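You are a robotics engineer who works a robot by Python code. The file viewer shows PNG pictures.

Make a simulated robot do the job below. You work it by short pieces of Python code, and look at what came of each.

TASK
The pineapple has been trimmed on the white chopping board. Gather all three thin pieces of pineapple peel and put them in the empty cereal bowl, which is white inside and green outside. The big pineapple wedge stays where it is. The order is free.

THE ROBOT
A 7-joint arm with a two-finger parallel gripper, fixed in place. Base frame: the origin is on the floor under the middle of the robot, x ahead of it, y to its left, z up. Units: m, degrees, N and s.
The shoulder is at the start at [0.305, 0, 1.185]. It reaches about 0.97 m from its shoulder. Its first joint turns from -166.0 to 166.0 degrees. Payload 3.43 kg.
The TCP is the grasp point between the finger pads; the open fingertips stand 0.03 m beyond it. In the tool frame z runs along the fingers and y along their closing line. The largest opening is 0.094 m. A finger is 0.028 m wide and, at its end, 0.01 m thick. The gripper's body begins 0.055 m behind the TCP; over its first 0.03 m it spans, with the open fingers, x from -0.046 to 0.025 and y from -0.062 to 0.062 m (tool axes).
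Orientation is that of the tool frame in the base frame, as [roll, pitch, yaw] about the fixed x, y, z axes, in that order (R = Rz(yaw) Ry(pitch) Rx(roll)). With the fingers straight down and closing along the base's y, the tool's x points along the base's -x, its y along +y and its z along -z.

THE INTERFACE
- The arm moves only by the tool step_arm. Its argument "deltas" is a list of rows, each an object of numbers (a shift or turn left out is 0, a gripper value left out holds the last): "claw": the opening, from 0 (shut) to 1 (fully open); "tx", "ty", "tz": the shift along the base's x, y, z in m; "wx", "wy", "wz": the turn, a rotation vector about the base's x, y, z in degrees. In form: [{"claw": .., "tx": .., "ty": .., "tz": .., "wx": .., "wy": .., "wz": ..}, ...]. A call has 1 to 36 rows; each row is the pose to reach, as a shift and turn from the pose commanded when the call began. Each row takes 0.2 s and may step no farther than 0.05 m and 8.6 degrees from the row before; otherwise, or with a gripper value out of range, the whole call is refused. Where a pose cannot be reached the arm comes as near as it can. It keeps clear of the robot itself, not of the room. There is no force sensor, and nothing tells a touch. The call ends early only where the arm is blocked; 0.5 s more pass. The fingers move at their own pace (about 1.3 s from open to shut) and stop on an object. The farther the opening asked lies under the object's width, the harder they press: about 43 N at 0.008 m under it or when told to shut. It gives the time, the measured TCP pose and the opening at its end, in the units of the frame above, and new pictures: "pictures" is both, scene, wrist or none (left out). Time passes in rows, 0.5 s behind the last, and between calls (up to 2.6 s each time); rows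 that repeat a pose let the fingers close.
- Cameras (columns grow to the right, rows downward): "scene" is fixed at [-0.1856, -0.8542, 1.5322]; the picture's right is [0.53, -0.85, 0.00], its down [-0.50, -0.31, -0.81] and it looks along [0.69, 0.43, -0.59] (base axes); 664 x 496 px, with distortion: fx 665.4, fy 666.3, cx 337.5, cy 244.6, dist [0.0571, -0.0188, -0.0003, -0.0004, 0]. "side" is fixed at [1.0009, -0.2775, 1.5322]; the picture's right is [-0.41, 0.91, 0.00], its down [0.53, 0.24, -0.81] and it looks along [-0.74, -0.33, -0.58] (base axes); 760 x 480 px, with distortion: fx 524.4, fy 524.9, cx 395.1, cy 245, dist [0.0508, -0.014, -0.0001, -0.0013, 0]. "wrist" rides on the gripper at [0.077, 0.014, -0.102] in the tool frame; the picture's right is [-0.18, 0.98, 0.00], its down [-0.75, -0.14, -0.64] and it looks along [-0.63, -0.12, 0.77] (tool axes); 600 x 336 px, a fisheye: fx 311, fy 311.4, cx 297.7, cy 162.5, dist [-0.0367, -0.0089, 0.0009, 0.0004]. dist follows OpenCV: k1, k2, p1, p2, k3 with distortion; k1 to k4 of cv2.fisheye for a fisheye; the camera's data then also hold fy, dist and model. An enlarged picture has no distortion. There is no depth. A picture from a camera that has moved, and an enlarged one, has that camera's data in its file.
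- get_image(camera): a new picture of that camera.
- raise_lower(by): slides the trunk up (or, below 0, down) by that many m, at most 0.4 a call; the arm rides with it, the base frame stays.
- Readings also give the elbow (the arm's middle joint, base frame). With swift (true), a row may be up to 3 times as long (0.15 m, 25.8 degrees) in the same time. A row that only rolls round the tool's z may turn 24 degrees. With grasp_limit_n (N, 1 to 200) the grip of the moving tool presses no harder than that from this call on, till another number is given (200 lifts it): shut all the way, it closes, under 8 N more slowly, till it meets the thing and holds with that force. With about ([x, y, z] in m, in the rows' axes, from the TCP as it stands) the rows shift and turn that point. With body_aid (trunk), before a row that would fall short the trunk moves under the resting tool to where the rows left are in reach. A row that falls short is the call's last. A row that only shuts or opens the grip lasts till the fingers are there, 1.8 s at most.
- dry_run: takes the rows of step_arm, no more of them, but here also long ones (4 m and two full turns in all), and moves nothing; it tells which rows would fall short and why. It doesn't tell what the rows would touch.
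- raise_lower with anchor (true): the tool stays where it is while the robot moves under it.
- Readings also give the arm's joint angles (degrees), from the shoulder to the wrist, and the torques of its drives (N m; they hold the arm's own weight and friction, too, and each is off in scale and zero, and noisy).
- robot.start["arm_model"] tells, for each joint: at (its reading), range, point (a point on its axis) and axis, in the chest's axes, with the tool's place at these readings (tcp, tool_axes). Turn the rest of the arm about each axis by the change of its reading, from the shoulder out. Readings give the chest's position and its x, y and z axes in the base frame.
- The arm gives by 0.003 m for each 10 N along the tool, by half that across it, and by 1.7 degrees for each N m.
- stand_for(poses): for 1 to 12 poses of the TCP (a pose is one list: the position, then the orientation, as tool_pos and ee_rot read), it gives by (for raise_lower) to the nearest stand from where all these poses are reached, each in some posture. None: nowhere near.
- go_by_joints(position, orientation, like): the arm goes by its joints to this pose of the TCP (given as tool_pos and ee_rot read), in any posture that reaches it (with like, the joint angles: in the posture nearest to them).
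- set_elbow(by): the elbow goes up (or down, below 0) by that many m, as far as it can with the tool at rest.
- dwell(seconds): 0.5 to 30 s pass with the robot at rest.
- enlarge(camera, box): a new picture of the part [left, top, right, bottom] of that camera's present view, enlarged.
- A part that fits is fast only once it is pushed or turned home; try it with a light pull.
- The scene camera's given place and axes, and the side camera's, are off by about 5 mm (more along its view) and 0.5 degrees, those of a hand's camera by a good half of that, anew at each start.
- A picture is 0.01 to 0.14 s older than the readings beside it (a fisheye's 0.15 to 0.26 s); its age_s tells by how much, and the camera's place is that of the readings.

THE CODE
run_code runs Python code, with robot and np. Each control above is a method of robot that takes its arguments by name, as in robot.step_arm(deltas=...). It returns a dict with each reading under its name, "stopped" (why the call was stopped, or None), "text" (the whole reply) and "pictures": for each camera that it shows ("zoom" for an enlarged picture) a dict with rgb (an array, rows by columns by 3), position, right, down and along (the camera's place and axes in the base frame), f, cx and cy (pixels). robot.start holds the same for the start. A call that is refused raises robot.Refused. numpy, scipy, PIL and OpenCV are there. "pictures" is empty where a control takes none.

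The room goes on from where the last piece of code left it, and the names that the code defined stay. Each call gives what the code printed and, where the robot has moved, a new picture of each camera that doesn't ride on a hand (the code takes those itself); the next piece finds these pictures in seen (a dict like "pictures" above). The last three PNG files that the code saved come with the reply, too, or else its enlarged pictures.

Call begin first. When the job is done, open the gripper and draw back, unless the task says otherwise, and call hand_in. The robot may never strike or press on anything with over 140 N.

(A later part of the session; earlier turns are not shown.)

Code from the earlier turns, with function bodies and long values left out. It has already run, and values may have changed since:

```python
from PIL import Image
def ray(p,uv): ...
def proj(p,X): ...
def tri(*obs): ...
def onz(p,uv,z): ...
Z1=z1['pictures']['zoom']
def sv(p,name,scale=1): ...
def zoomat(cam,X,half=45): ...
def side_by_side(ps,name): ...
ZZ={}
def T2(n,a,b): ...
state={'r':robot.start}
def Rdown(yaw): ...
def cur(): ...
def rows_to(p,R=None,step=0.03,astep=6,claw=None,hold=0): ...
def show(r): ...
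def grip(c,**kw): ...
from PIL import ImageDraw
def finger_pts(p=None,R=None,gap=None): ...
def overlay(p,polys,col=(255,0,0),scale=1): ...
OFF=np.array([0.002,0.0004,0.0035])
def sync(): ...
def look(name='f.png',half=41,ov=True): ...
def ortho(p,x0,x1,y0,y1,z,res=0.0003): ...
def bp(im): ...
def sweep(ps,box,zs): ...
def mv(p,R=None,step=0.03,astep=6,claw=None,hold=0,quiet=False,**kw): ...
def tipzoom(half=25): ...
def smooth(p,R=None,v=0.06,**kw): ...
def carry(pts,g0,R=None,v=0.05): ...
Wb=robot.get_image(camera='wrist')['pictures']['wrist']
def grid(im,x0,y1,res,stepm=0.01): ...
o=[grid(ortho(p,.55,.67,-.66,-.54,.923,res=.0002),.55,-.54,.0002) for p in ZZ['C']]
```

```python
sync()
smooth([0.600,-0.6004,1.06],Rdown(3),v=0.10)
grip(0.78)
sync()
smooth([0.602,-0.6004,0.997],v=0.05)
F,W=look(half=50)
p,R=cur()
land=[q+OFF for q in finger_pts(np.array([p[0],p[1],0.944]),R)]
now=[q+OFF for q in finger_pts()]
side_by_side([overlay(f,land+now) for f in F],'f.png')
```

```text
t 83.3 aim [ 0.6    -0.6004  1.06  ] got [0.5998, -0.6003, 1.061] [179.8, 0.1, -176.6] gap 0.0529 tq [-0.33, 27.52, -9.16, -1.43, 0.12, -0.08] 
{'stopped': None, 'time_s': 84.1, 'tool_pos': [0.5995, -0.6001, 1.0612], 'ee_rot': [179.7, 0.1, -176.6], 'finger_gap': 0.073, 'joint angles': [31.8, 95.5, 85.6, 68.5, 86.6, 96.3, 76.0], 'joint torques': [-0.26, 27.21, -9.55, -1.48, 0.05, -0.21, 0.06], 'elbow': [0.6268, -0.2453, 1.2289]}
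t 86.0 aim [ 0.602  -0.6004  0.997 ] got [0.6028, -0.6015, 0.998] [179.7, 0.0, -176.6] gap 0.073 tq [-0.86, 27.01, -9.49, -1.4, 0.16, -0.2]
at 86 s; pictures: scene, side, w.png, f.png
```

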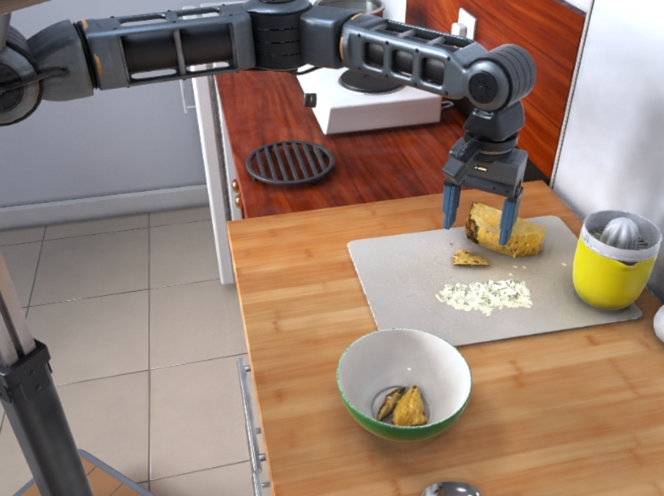

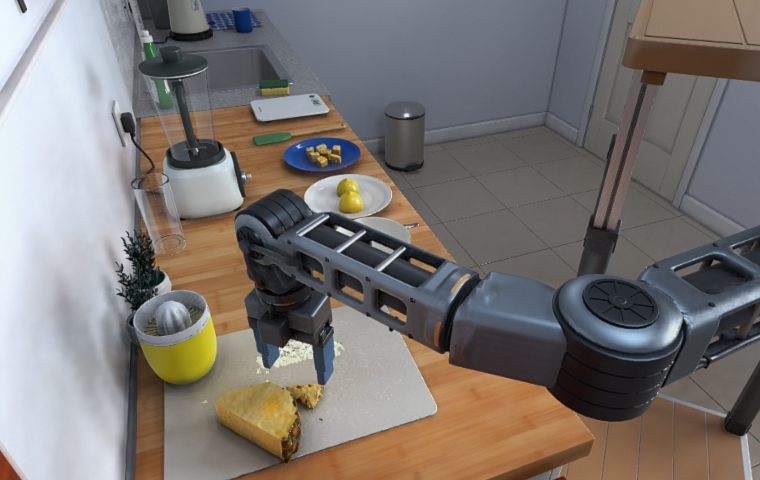

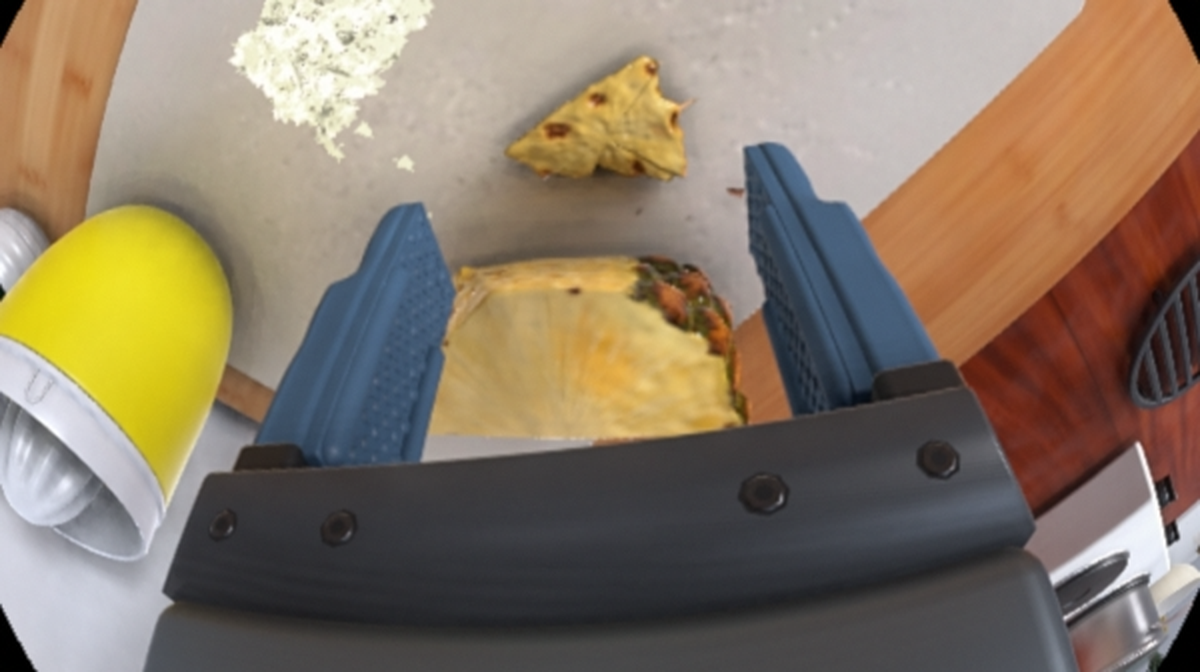

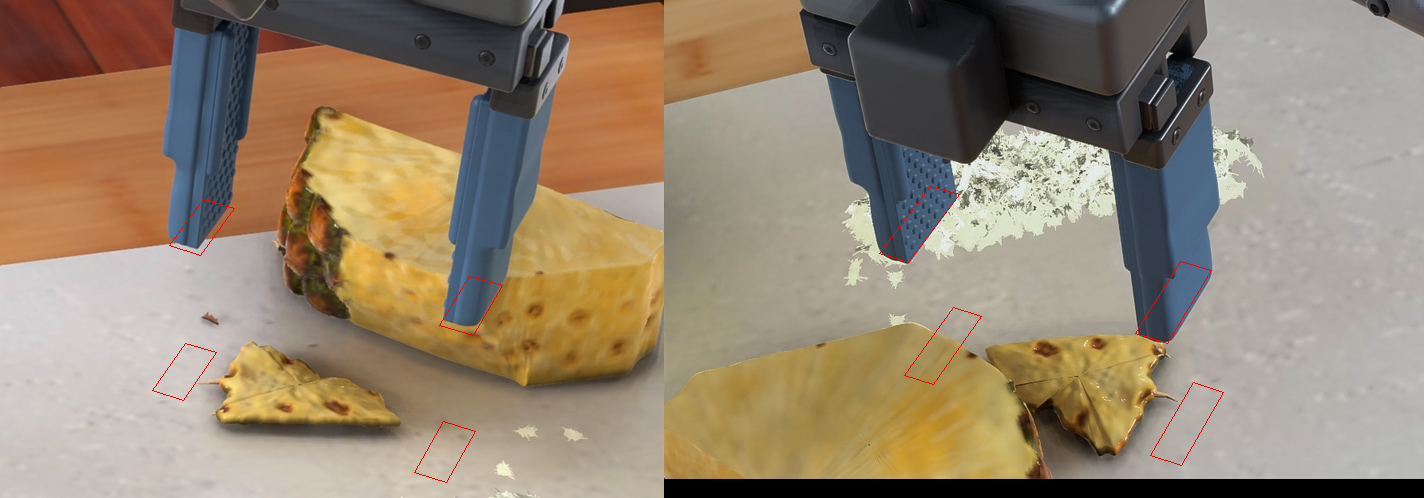

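```python
sync()
smooth([0.6025,-0.6,0.953],v=0.03)
sync()
mv([0.6025,-0.6,0.9465],step=0.003,hold=2)
mv([0.6025,-0.6,0.9445],hold=2)
side_by_side(tipzoom(36),'g0.png')
Wb=robot.get_image(camera='wrist')['pictures']['wrist'];sv(Wb,'w.png',2)
```

```text
t 87.8 aim [ 0.6025 -0.6     0.953 ] got [0.6022, -0.5988, 0.9526] [179.7, 0.1, -176.6] gap 0.073 tq [0.13, 27.44, -9.53, -0.75, -0.01, -0.22] 
t 88.9 aim [ 0.6025 -0.6     0.9465] got [0.6016, -0.6007, 0.9475] [179.7, 0.1, -176.6] gap 0.073 tq [-0.5, 26.99, -9.63, -0.61, 0.08, -0.17] chest [0.3071, -0.0017, 1.1845] 
t 89.6 aim [ 0.6025 -0.6     0.9445] got [0.6017, -0.6006, 0.9458] [179.7, 0.1, -176.6] gap 0.073 tq [-0.53, 27.6, -9.66, -0.69, 0.02, -0.16] chest [0.3071, -0.0017, 1.1845]
at 90 s; pictures: scene, side, g0.png, w.png
```

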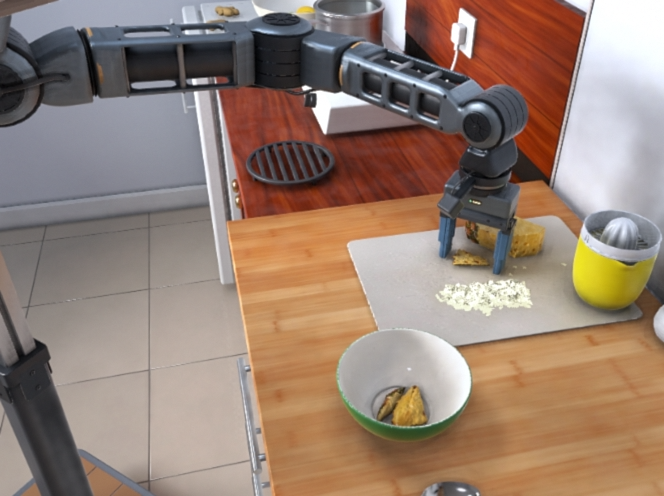

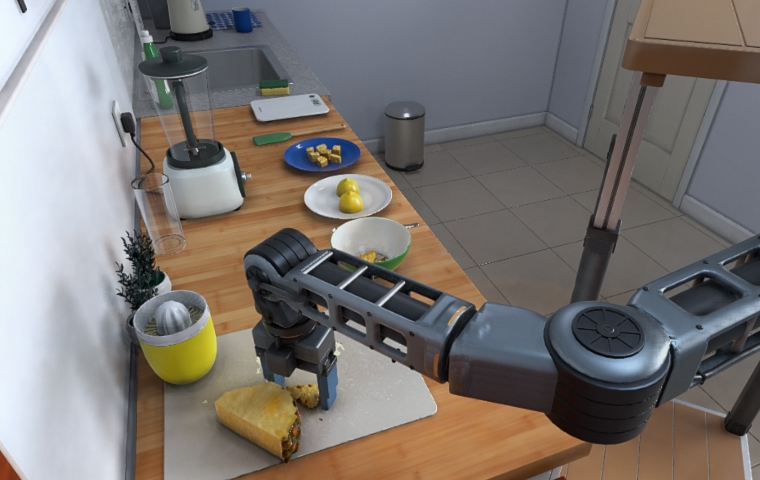

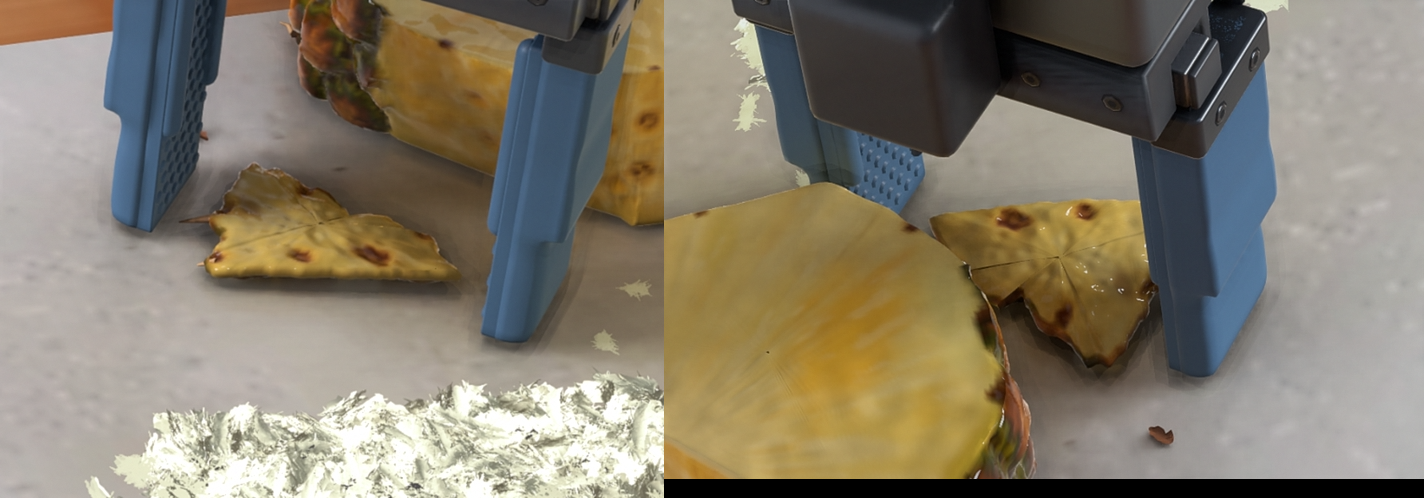

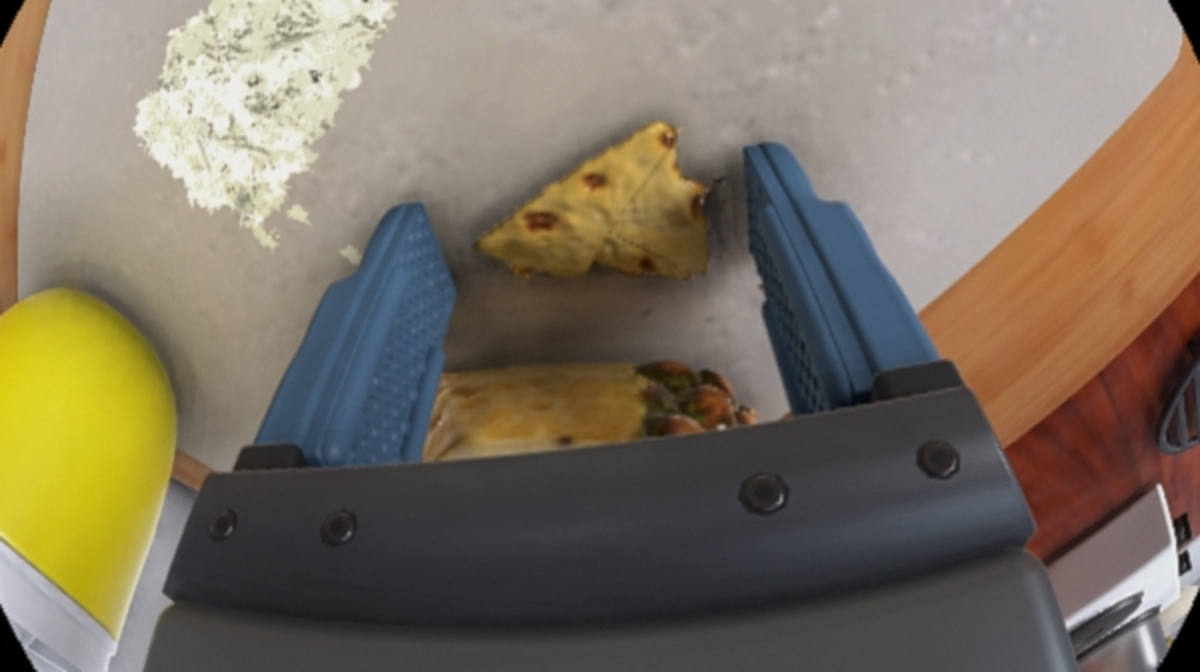

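```python
mv([0.6025,-0.6,0.9428],hold=2)
grip(0,grasp_limit_n=4)
for i in range(2):
    r=robot.dwell(seconds=0.6);state['r']=r;print(r['time_s'],r['finger_gap'],r['tool_pos'])
smooth([0.600,-0.6,0.955],v=0.015)
side_by_side(tipzoom(30),'g1.png')
for i in range(4):
    r=robot.dwell(seconds=1.0);state['r']=r;print(r['time_s'],r['finger_gap'],r['tool_pos'])
side_by_side(tipzoom(30),'g2.png')
Wb=robot.get_image(camera='wrist')['pictures']['wrist'];sv(Wb,'w.png',2)
```

```text
t 90.3 aim [ 0.6025 -0.6     0.9428] got [0.6011, -0.6008, 0.9436] [179.8, 0.1, -176.6] gap 0.073 tq [-0.68, 26.25, -9.71, -0.35, 0.07, -0.23] chest [0.307, -0.0016, 1.1845] 
{'stopped': None, 'time_s': 92.3, 'tool_pos': [0.6014, -0.6005, 0.9435], 'ee_rot': [-179.9, 0.1, -177.0], 'finger_gap': 0.0529, 'joint angles': [31.1, 86.8, 90.6, 69.5, 92.9, 88.3, 76.1], 'joint torques': [-0.65, 25.73, -8.3, -0.51, -0.09, 0.09, 0.02], 'elbow': [0.6251, -0.2403, 1.1599]}
92.9 0.0529 [0.6014, -0.6005, 0.9435]
93.5 0.0529 [0.6014, -0.6004, 0.9435]
t 94.8 aim [ 0.6   -0.6    0.955] got [0.5994, -0.5989, 0.9564] [179.9, -0.1, -176.8] gap 0.0529 tq [0.02, 27.03, -9.84, -1.15, 0.0, -0.09] 
95.8 0.0529 [0.5994, -0.599, 0.9562]
96.8 0.0529 [0.5994, -0.599, 0.9562]
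97.8 0.0529 [0.5994, -0.599, 0.9562]
98.8 0.0529 [0.5994, -0.599, 0.9562]
at 99 s; pictures: scene, side, g1.png, g2.png, w.png
```

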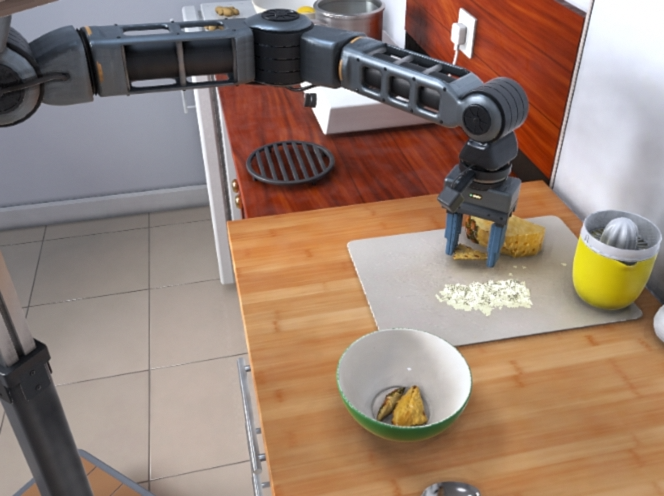

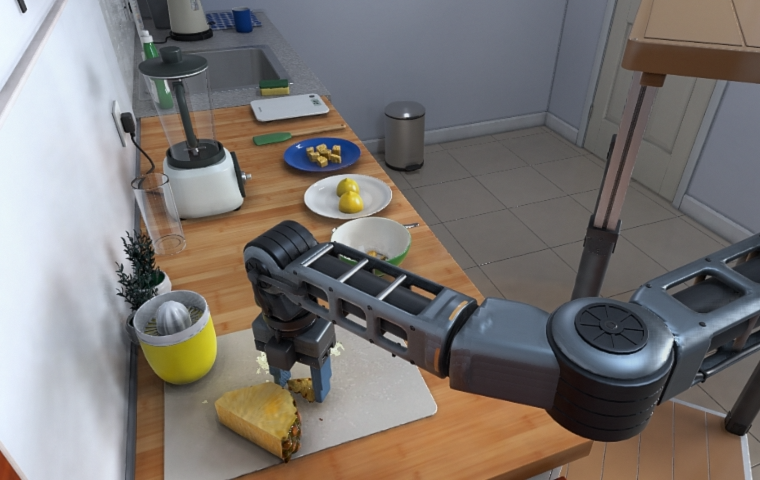

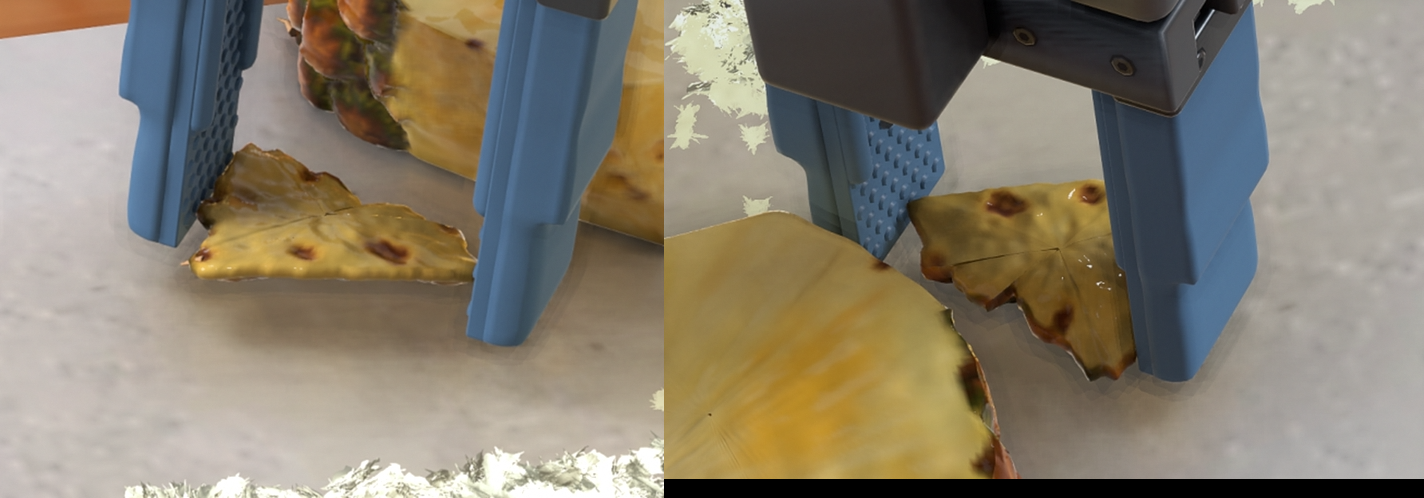

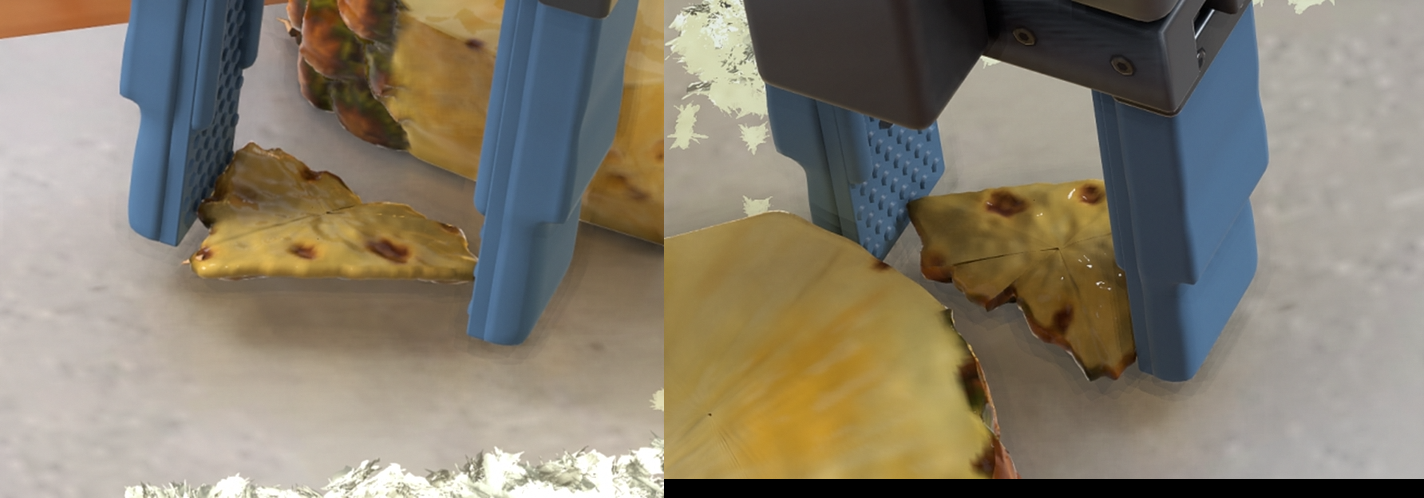

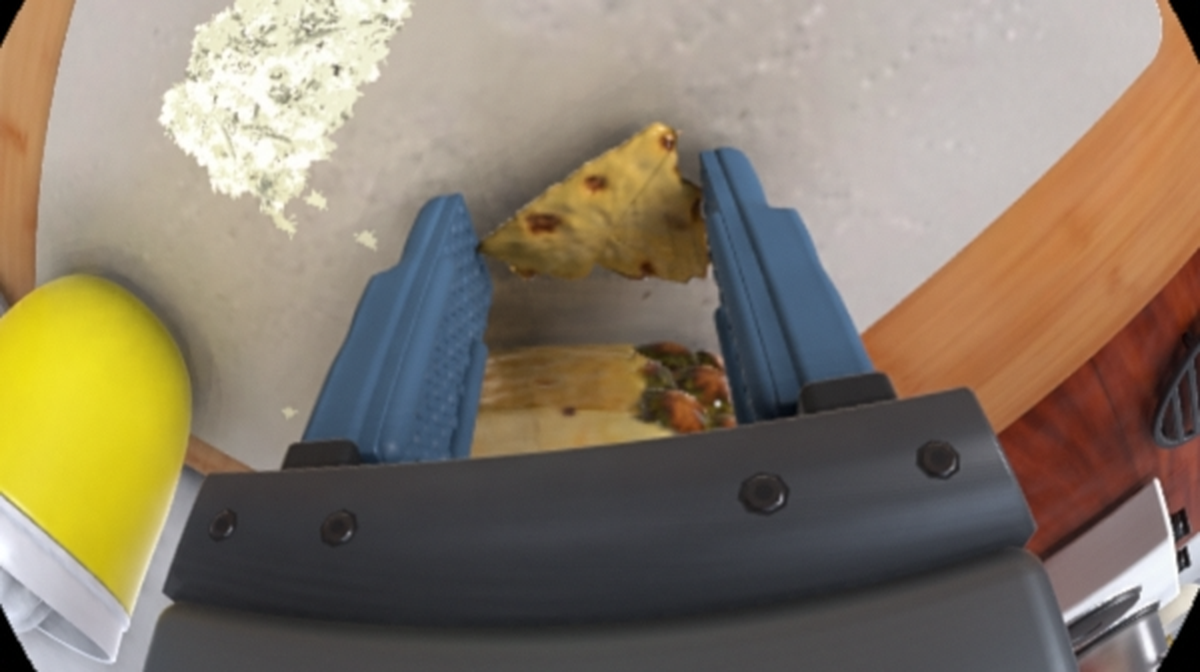

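```python
sync()
ok=carry([[0.57,-0.585,0.972],[0.44,-0.585,0.975],[0.42,-0.595,1.028],[0.290,-0.643,1.028],[0.290,-0.643,0.976]],0.0529)
F,W=look(half=60)
```

```text
t 99.9 aim [ 0.57  -0.585  0.972] got [0.571, -0.5857, 0.971] [-180.0, 0.0, -176.8] gap 0.0529 tq [-0.57, 26.29, -10.53, -1.02, -0.07, -0.04] 
t 103.1 aim [ 0.44  -0.585  0.975] got [0.4388, -0.5866, 0.9756] [179.9, -0.1, -176.9] gap 0.0529 tq [0.18, 25.33, -10.73, -0.58, 0.04, -0.09] 
t 104.8 aim [ 0.42  -0.595  1.028] got [0.4211, -0.5966, 1.0264] [179.9, -0.1, -176.8] gap 0.0529 tq [-0.96, 24.92, -10.9, -0.47, -0.03, -0.15] 
t 108.1 aim [ 0.29  -0.643  1.028] got [0.2908, -0.645, 1.0285] [179.9, -0.1, -176.8] gap 0.0529 tq [-1.12, 26.26, -10.02, -0.97, 0.13, -0.18] 
t 109.6 aim [ 0.29  -0.643  0.976] got [0.2922, -0.6443, 0.9752] [179.9, -0.1, -176.8] gap 0.0529 tq [-0.02, 26.14, -10.23, -0.89, 0.09, -0.27]
at 110 s; pictures: scene, side, f.png, w.png
```

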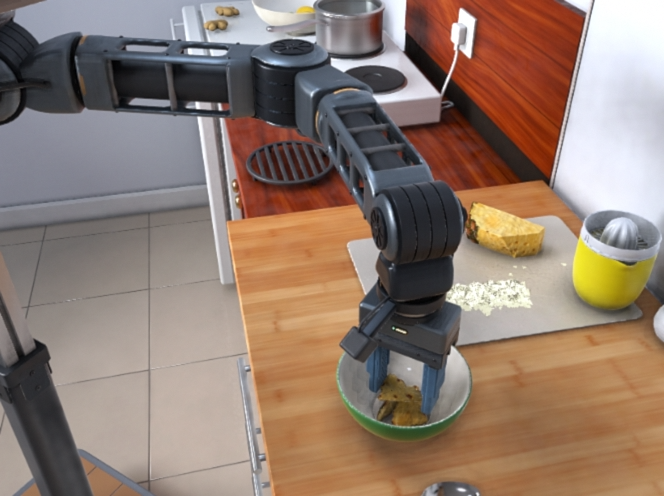

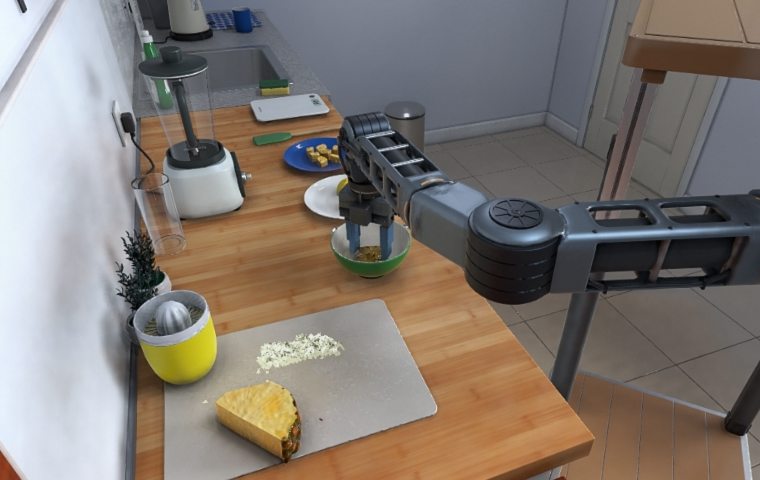

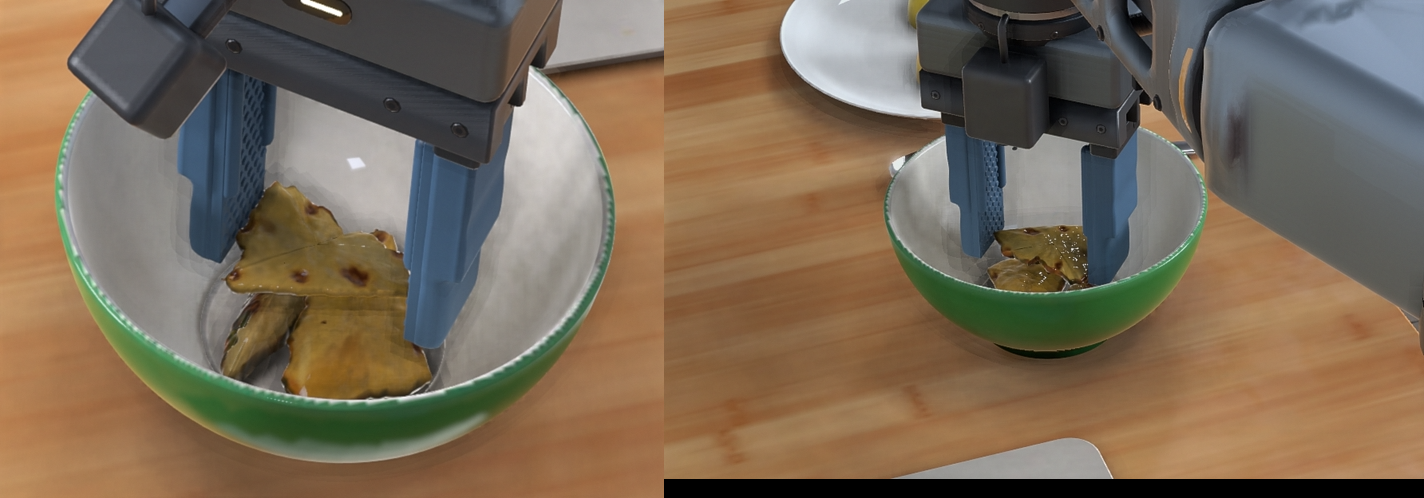

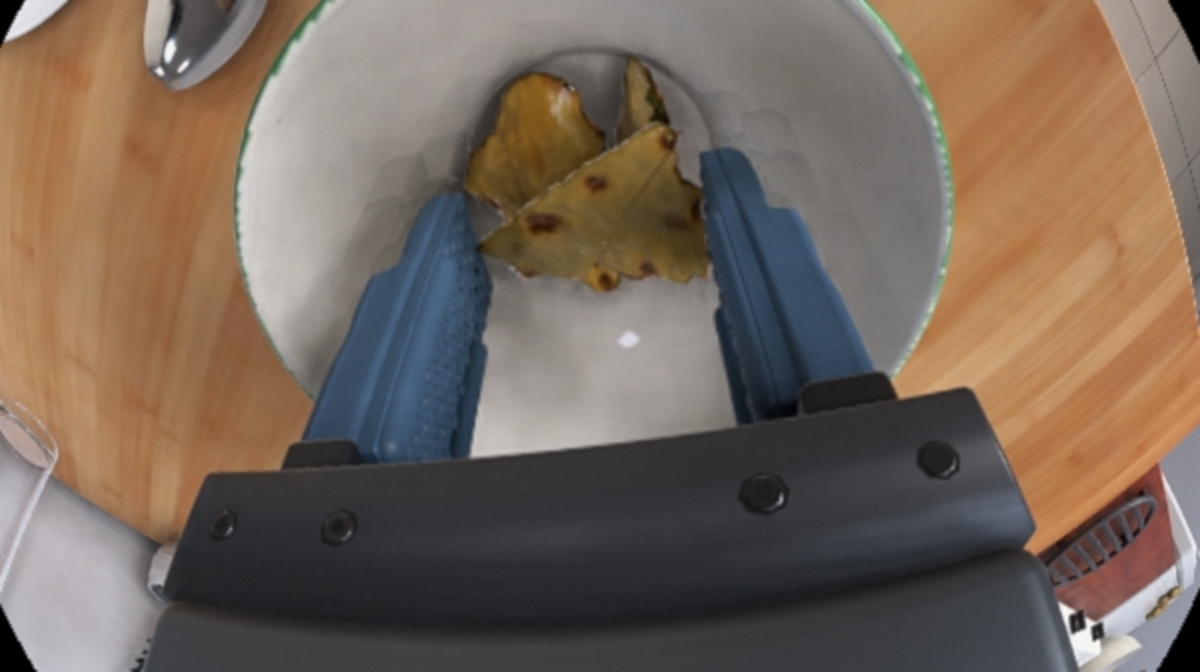

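```python
sync()
smooth([0.291,-0.644,0.971],v=0.02)
grip(0.68)
smooth([0.291,-0.644,1.07],v=0.05)
Wf=robot.get_image(camera='wrist')['pictures']['wrist'];sv(Wf,'w.png',2)
grip(1.0)
smooth([0.25,-0.49,1.21],Rdown(0),v=0.10)
r=robot.dwell(seconds=2);state['r']=r;show(r)
side_by_side([zoomat('scene',[.292,-.643,.95],65),zoomat('side',[.292,-.643,.95],45)],'f.png')
e1=robot.enlarge(camera='scene',box=[330,180,570,360])['pictures']['zoom']
side_by_side([Z1,e1],'cmp.png')
```

```text
t 110.6 aim [ 0.291 -0.644  0.971] got [0.2902, -0.6445, 0.9692] [179.9, -0.1, -176.8] gap 0.0529 tq [0.21, 26.5, -10.43, -0.56, 0.11, -0.13] 
{'stopped': None, 'time_s': 111.4, 'tool_pos': [0.2887, -0.6433, 0.9703], 'ee_rot': [179.8, -0.2, -176.8], 'finger_gap': 0.0641, 'joint angles': [55.3, 88.3, 89.4, 77.3, 91.6, 90.2, 44.2], 'joint torques': [-0.43, 26.8, -10.1, -0.74, 0.05, -0.13, 0.05], 'elbow': [0.5027, -0.3522, 1.1778]}
t 114.5 aim [ 0.291 -0.644  1.07 ] got [0.2886, -0.643, 1.0707] [179.8, -0.2, -176.8] gap 0.0641 tq [-0.57, 26.26, -10.39, -0.96, -0.03, -0.15] 
{'stopped': None, 'time_s': 115.4, 'tool_pos': [0.2893, -0.6439, 1.0706], 'ee_rot': [179.5, 0.3, -176.9], 'finger_gap': 0.0941, 'joint angles': [56.2, 95.9, 84.9, 75.4, 85.5, 96.9, 44.7], 'joint torques': [-0.04, 26.29, -10.48, -1.69, 0.04, -0.08, 0.07], 'elbow': [0.4949, -0.3564, 1.2339]}
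t 117.9 aim [ 0.25 -0.49  1.21] got [0.2475, -0.4886, 1.2094] [-179.9, 0.2, -179.9] gap 0.0941 tq [0.09, 19.94, -9.53, -4.67, 0.02, -0.08] 
{'stopped': None, 'time_s': 119.9, 'tool_pos': [0.2475, -0.4889, 1.2092], 'ee_rot': [180.0, 0.2, -179.9], 'finger_gap': 0.0941, 'joint angles': [46.3, 108.3, 73.3, 102.1, 68.4, 101.8, 26.6], 'joint torques': [-0.41, 20.66, -9.42, -3.96, 0.06, -0.16, 0.06], 'elbow': [0.5396, -0.3004, 1.3282]}
at 120 s; pictures: scene, side, w.png, f.png, cmp.png
```

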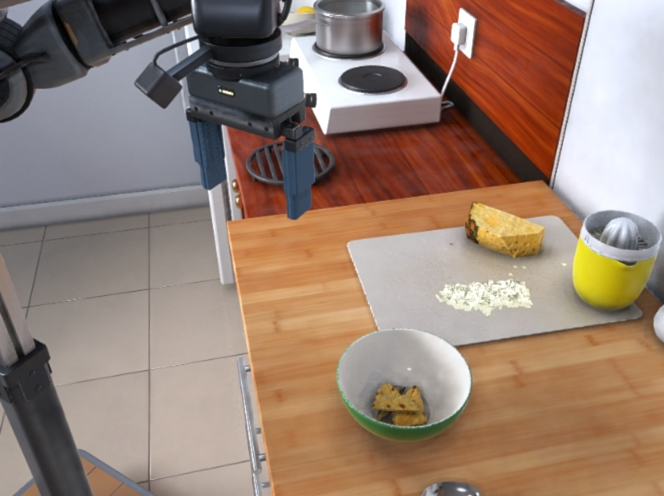

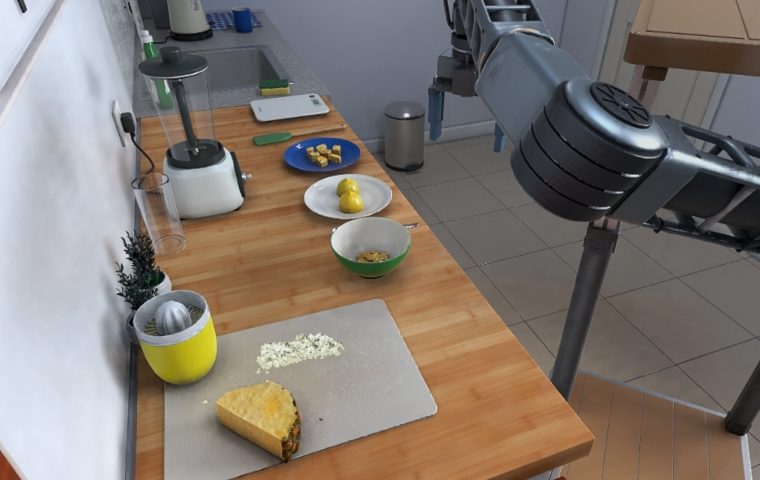

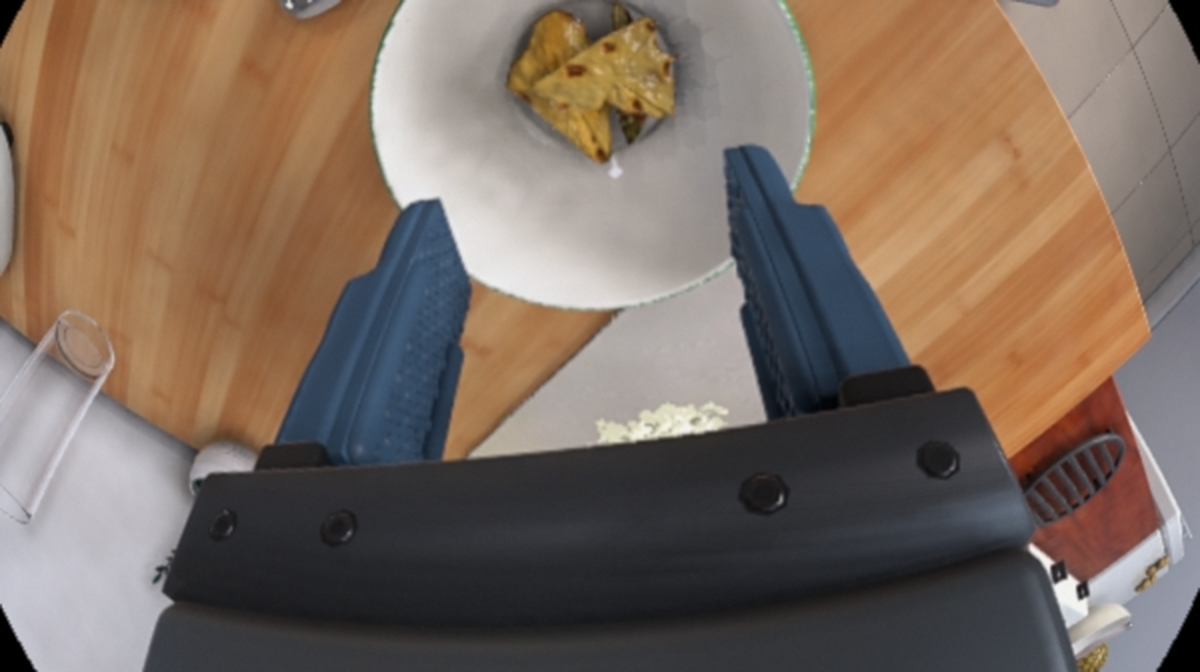

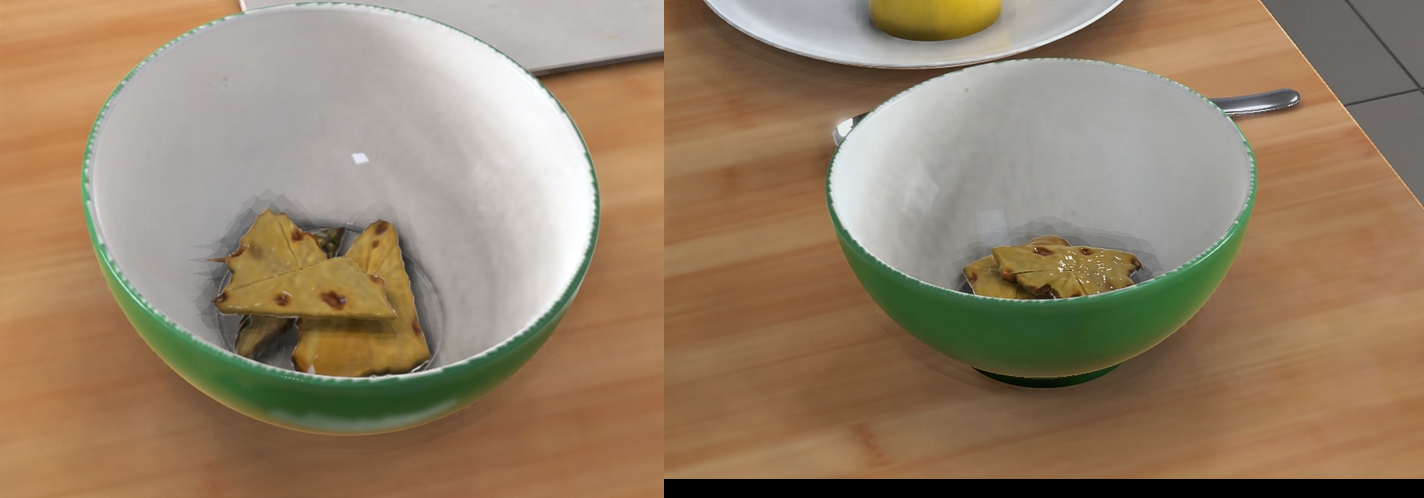

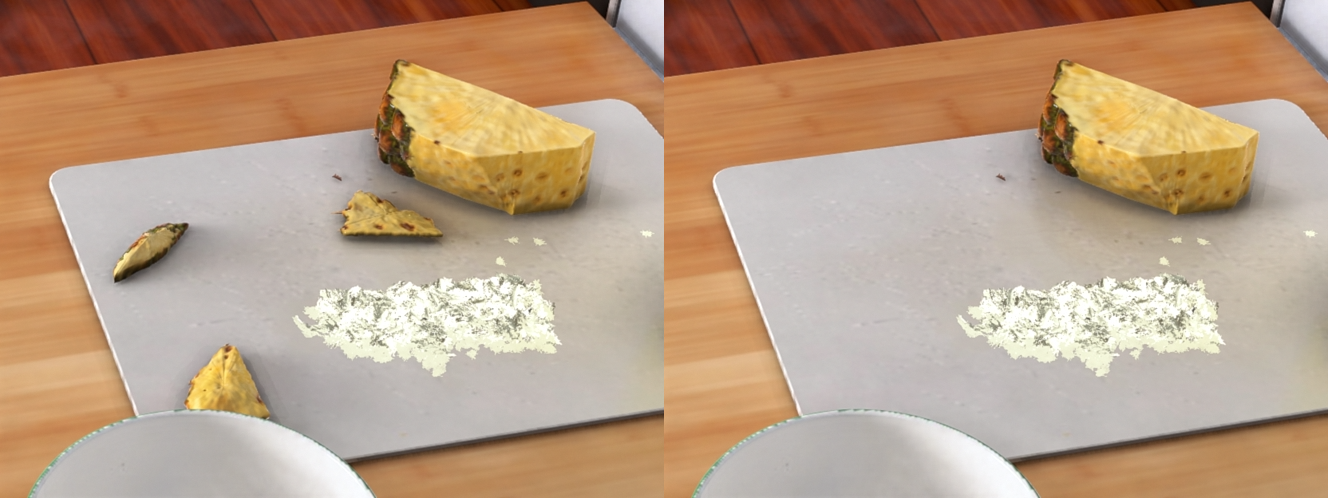

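Request:
hand_in()

```text
Handed in.
```

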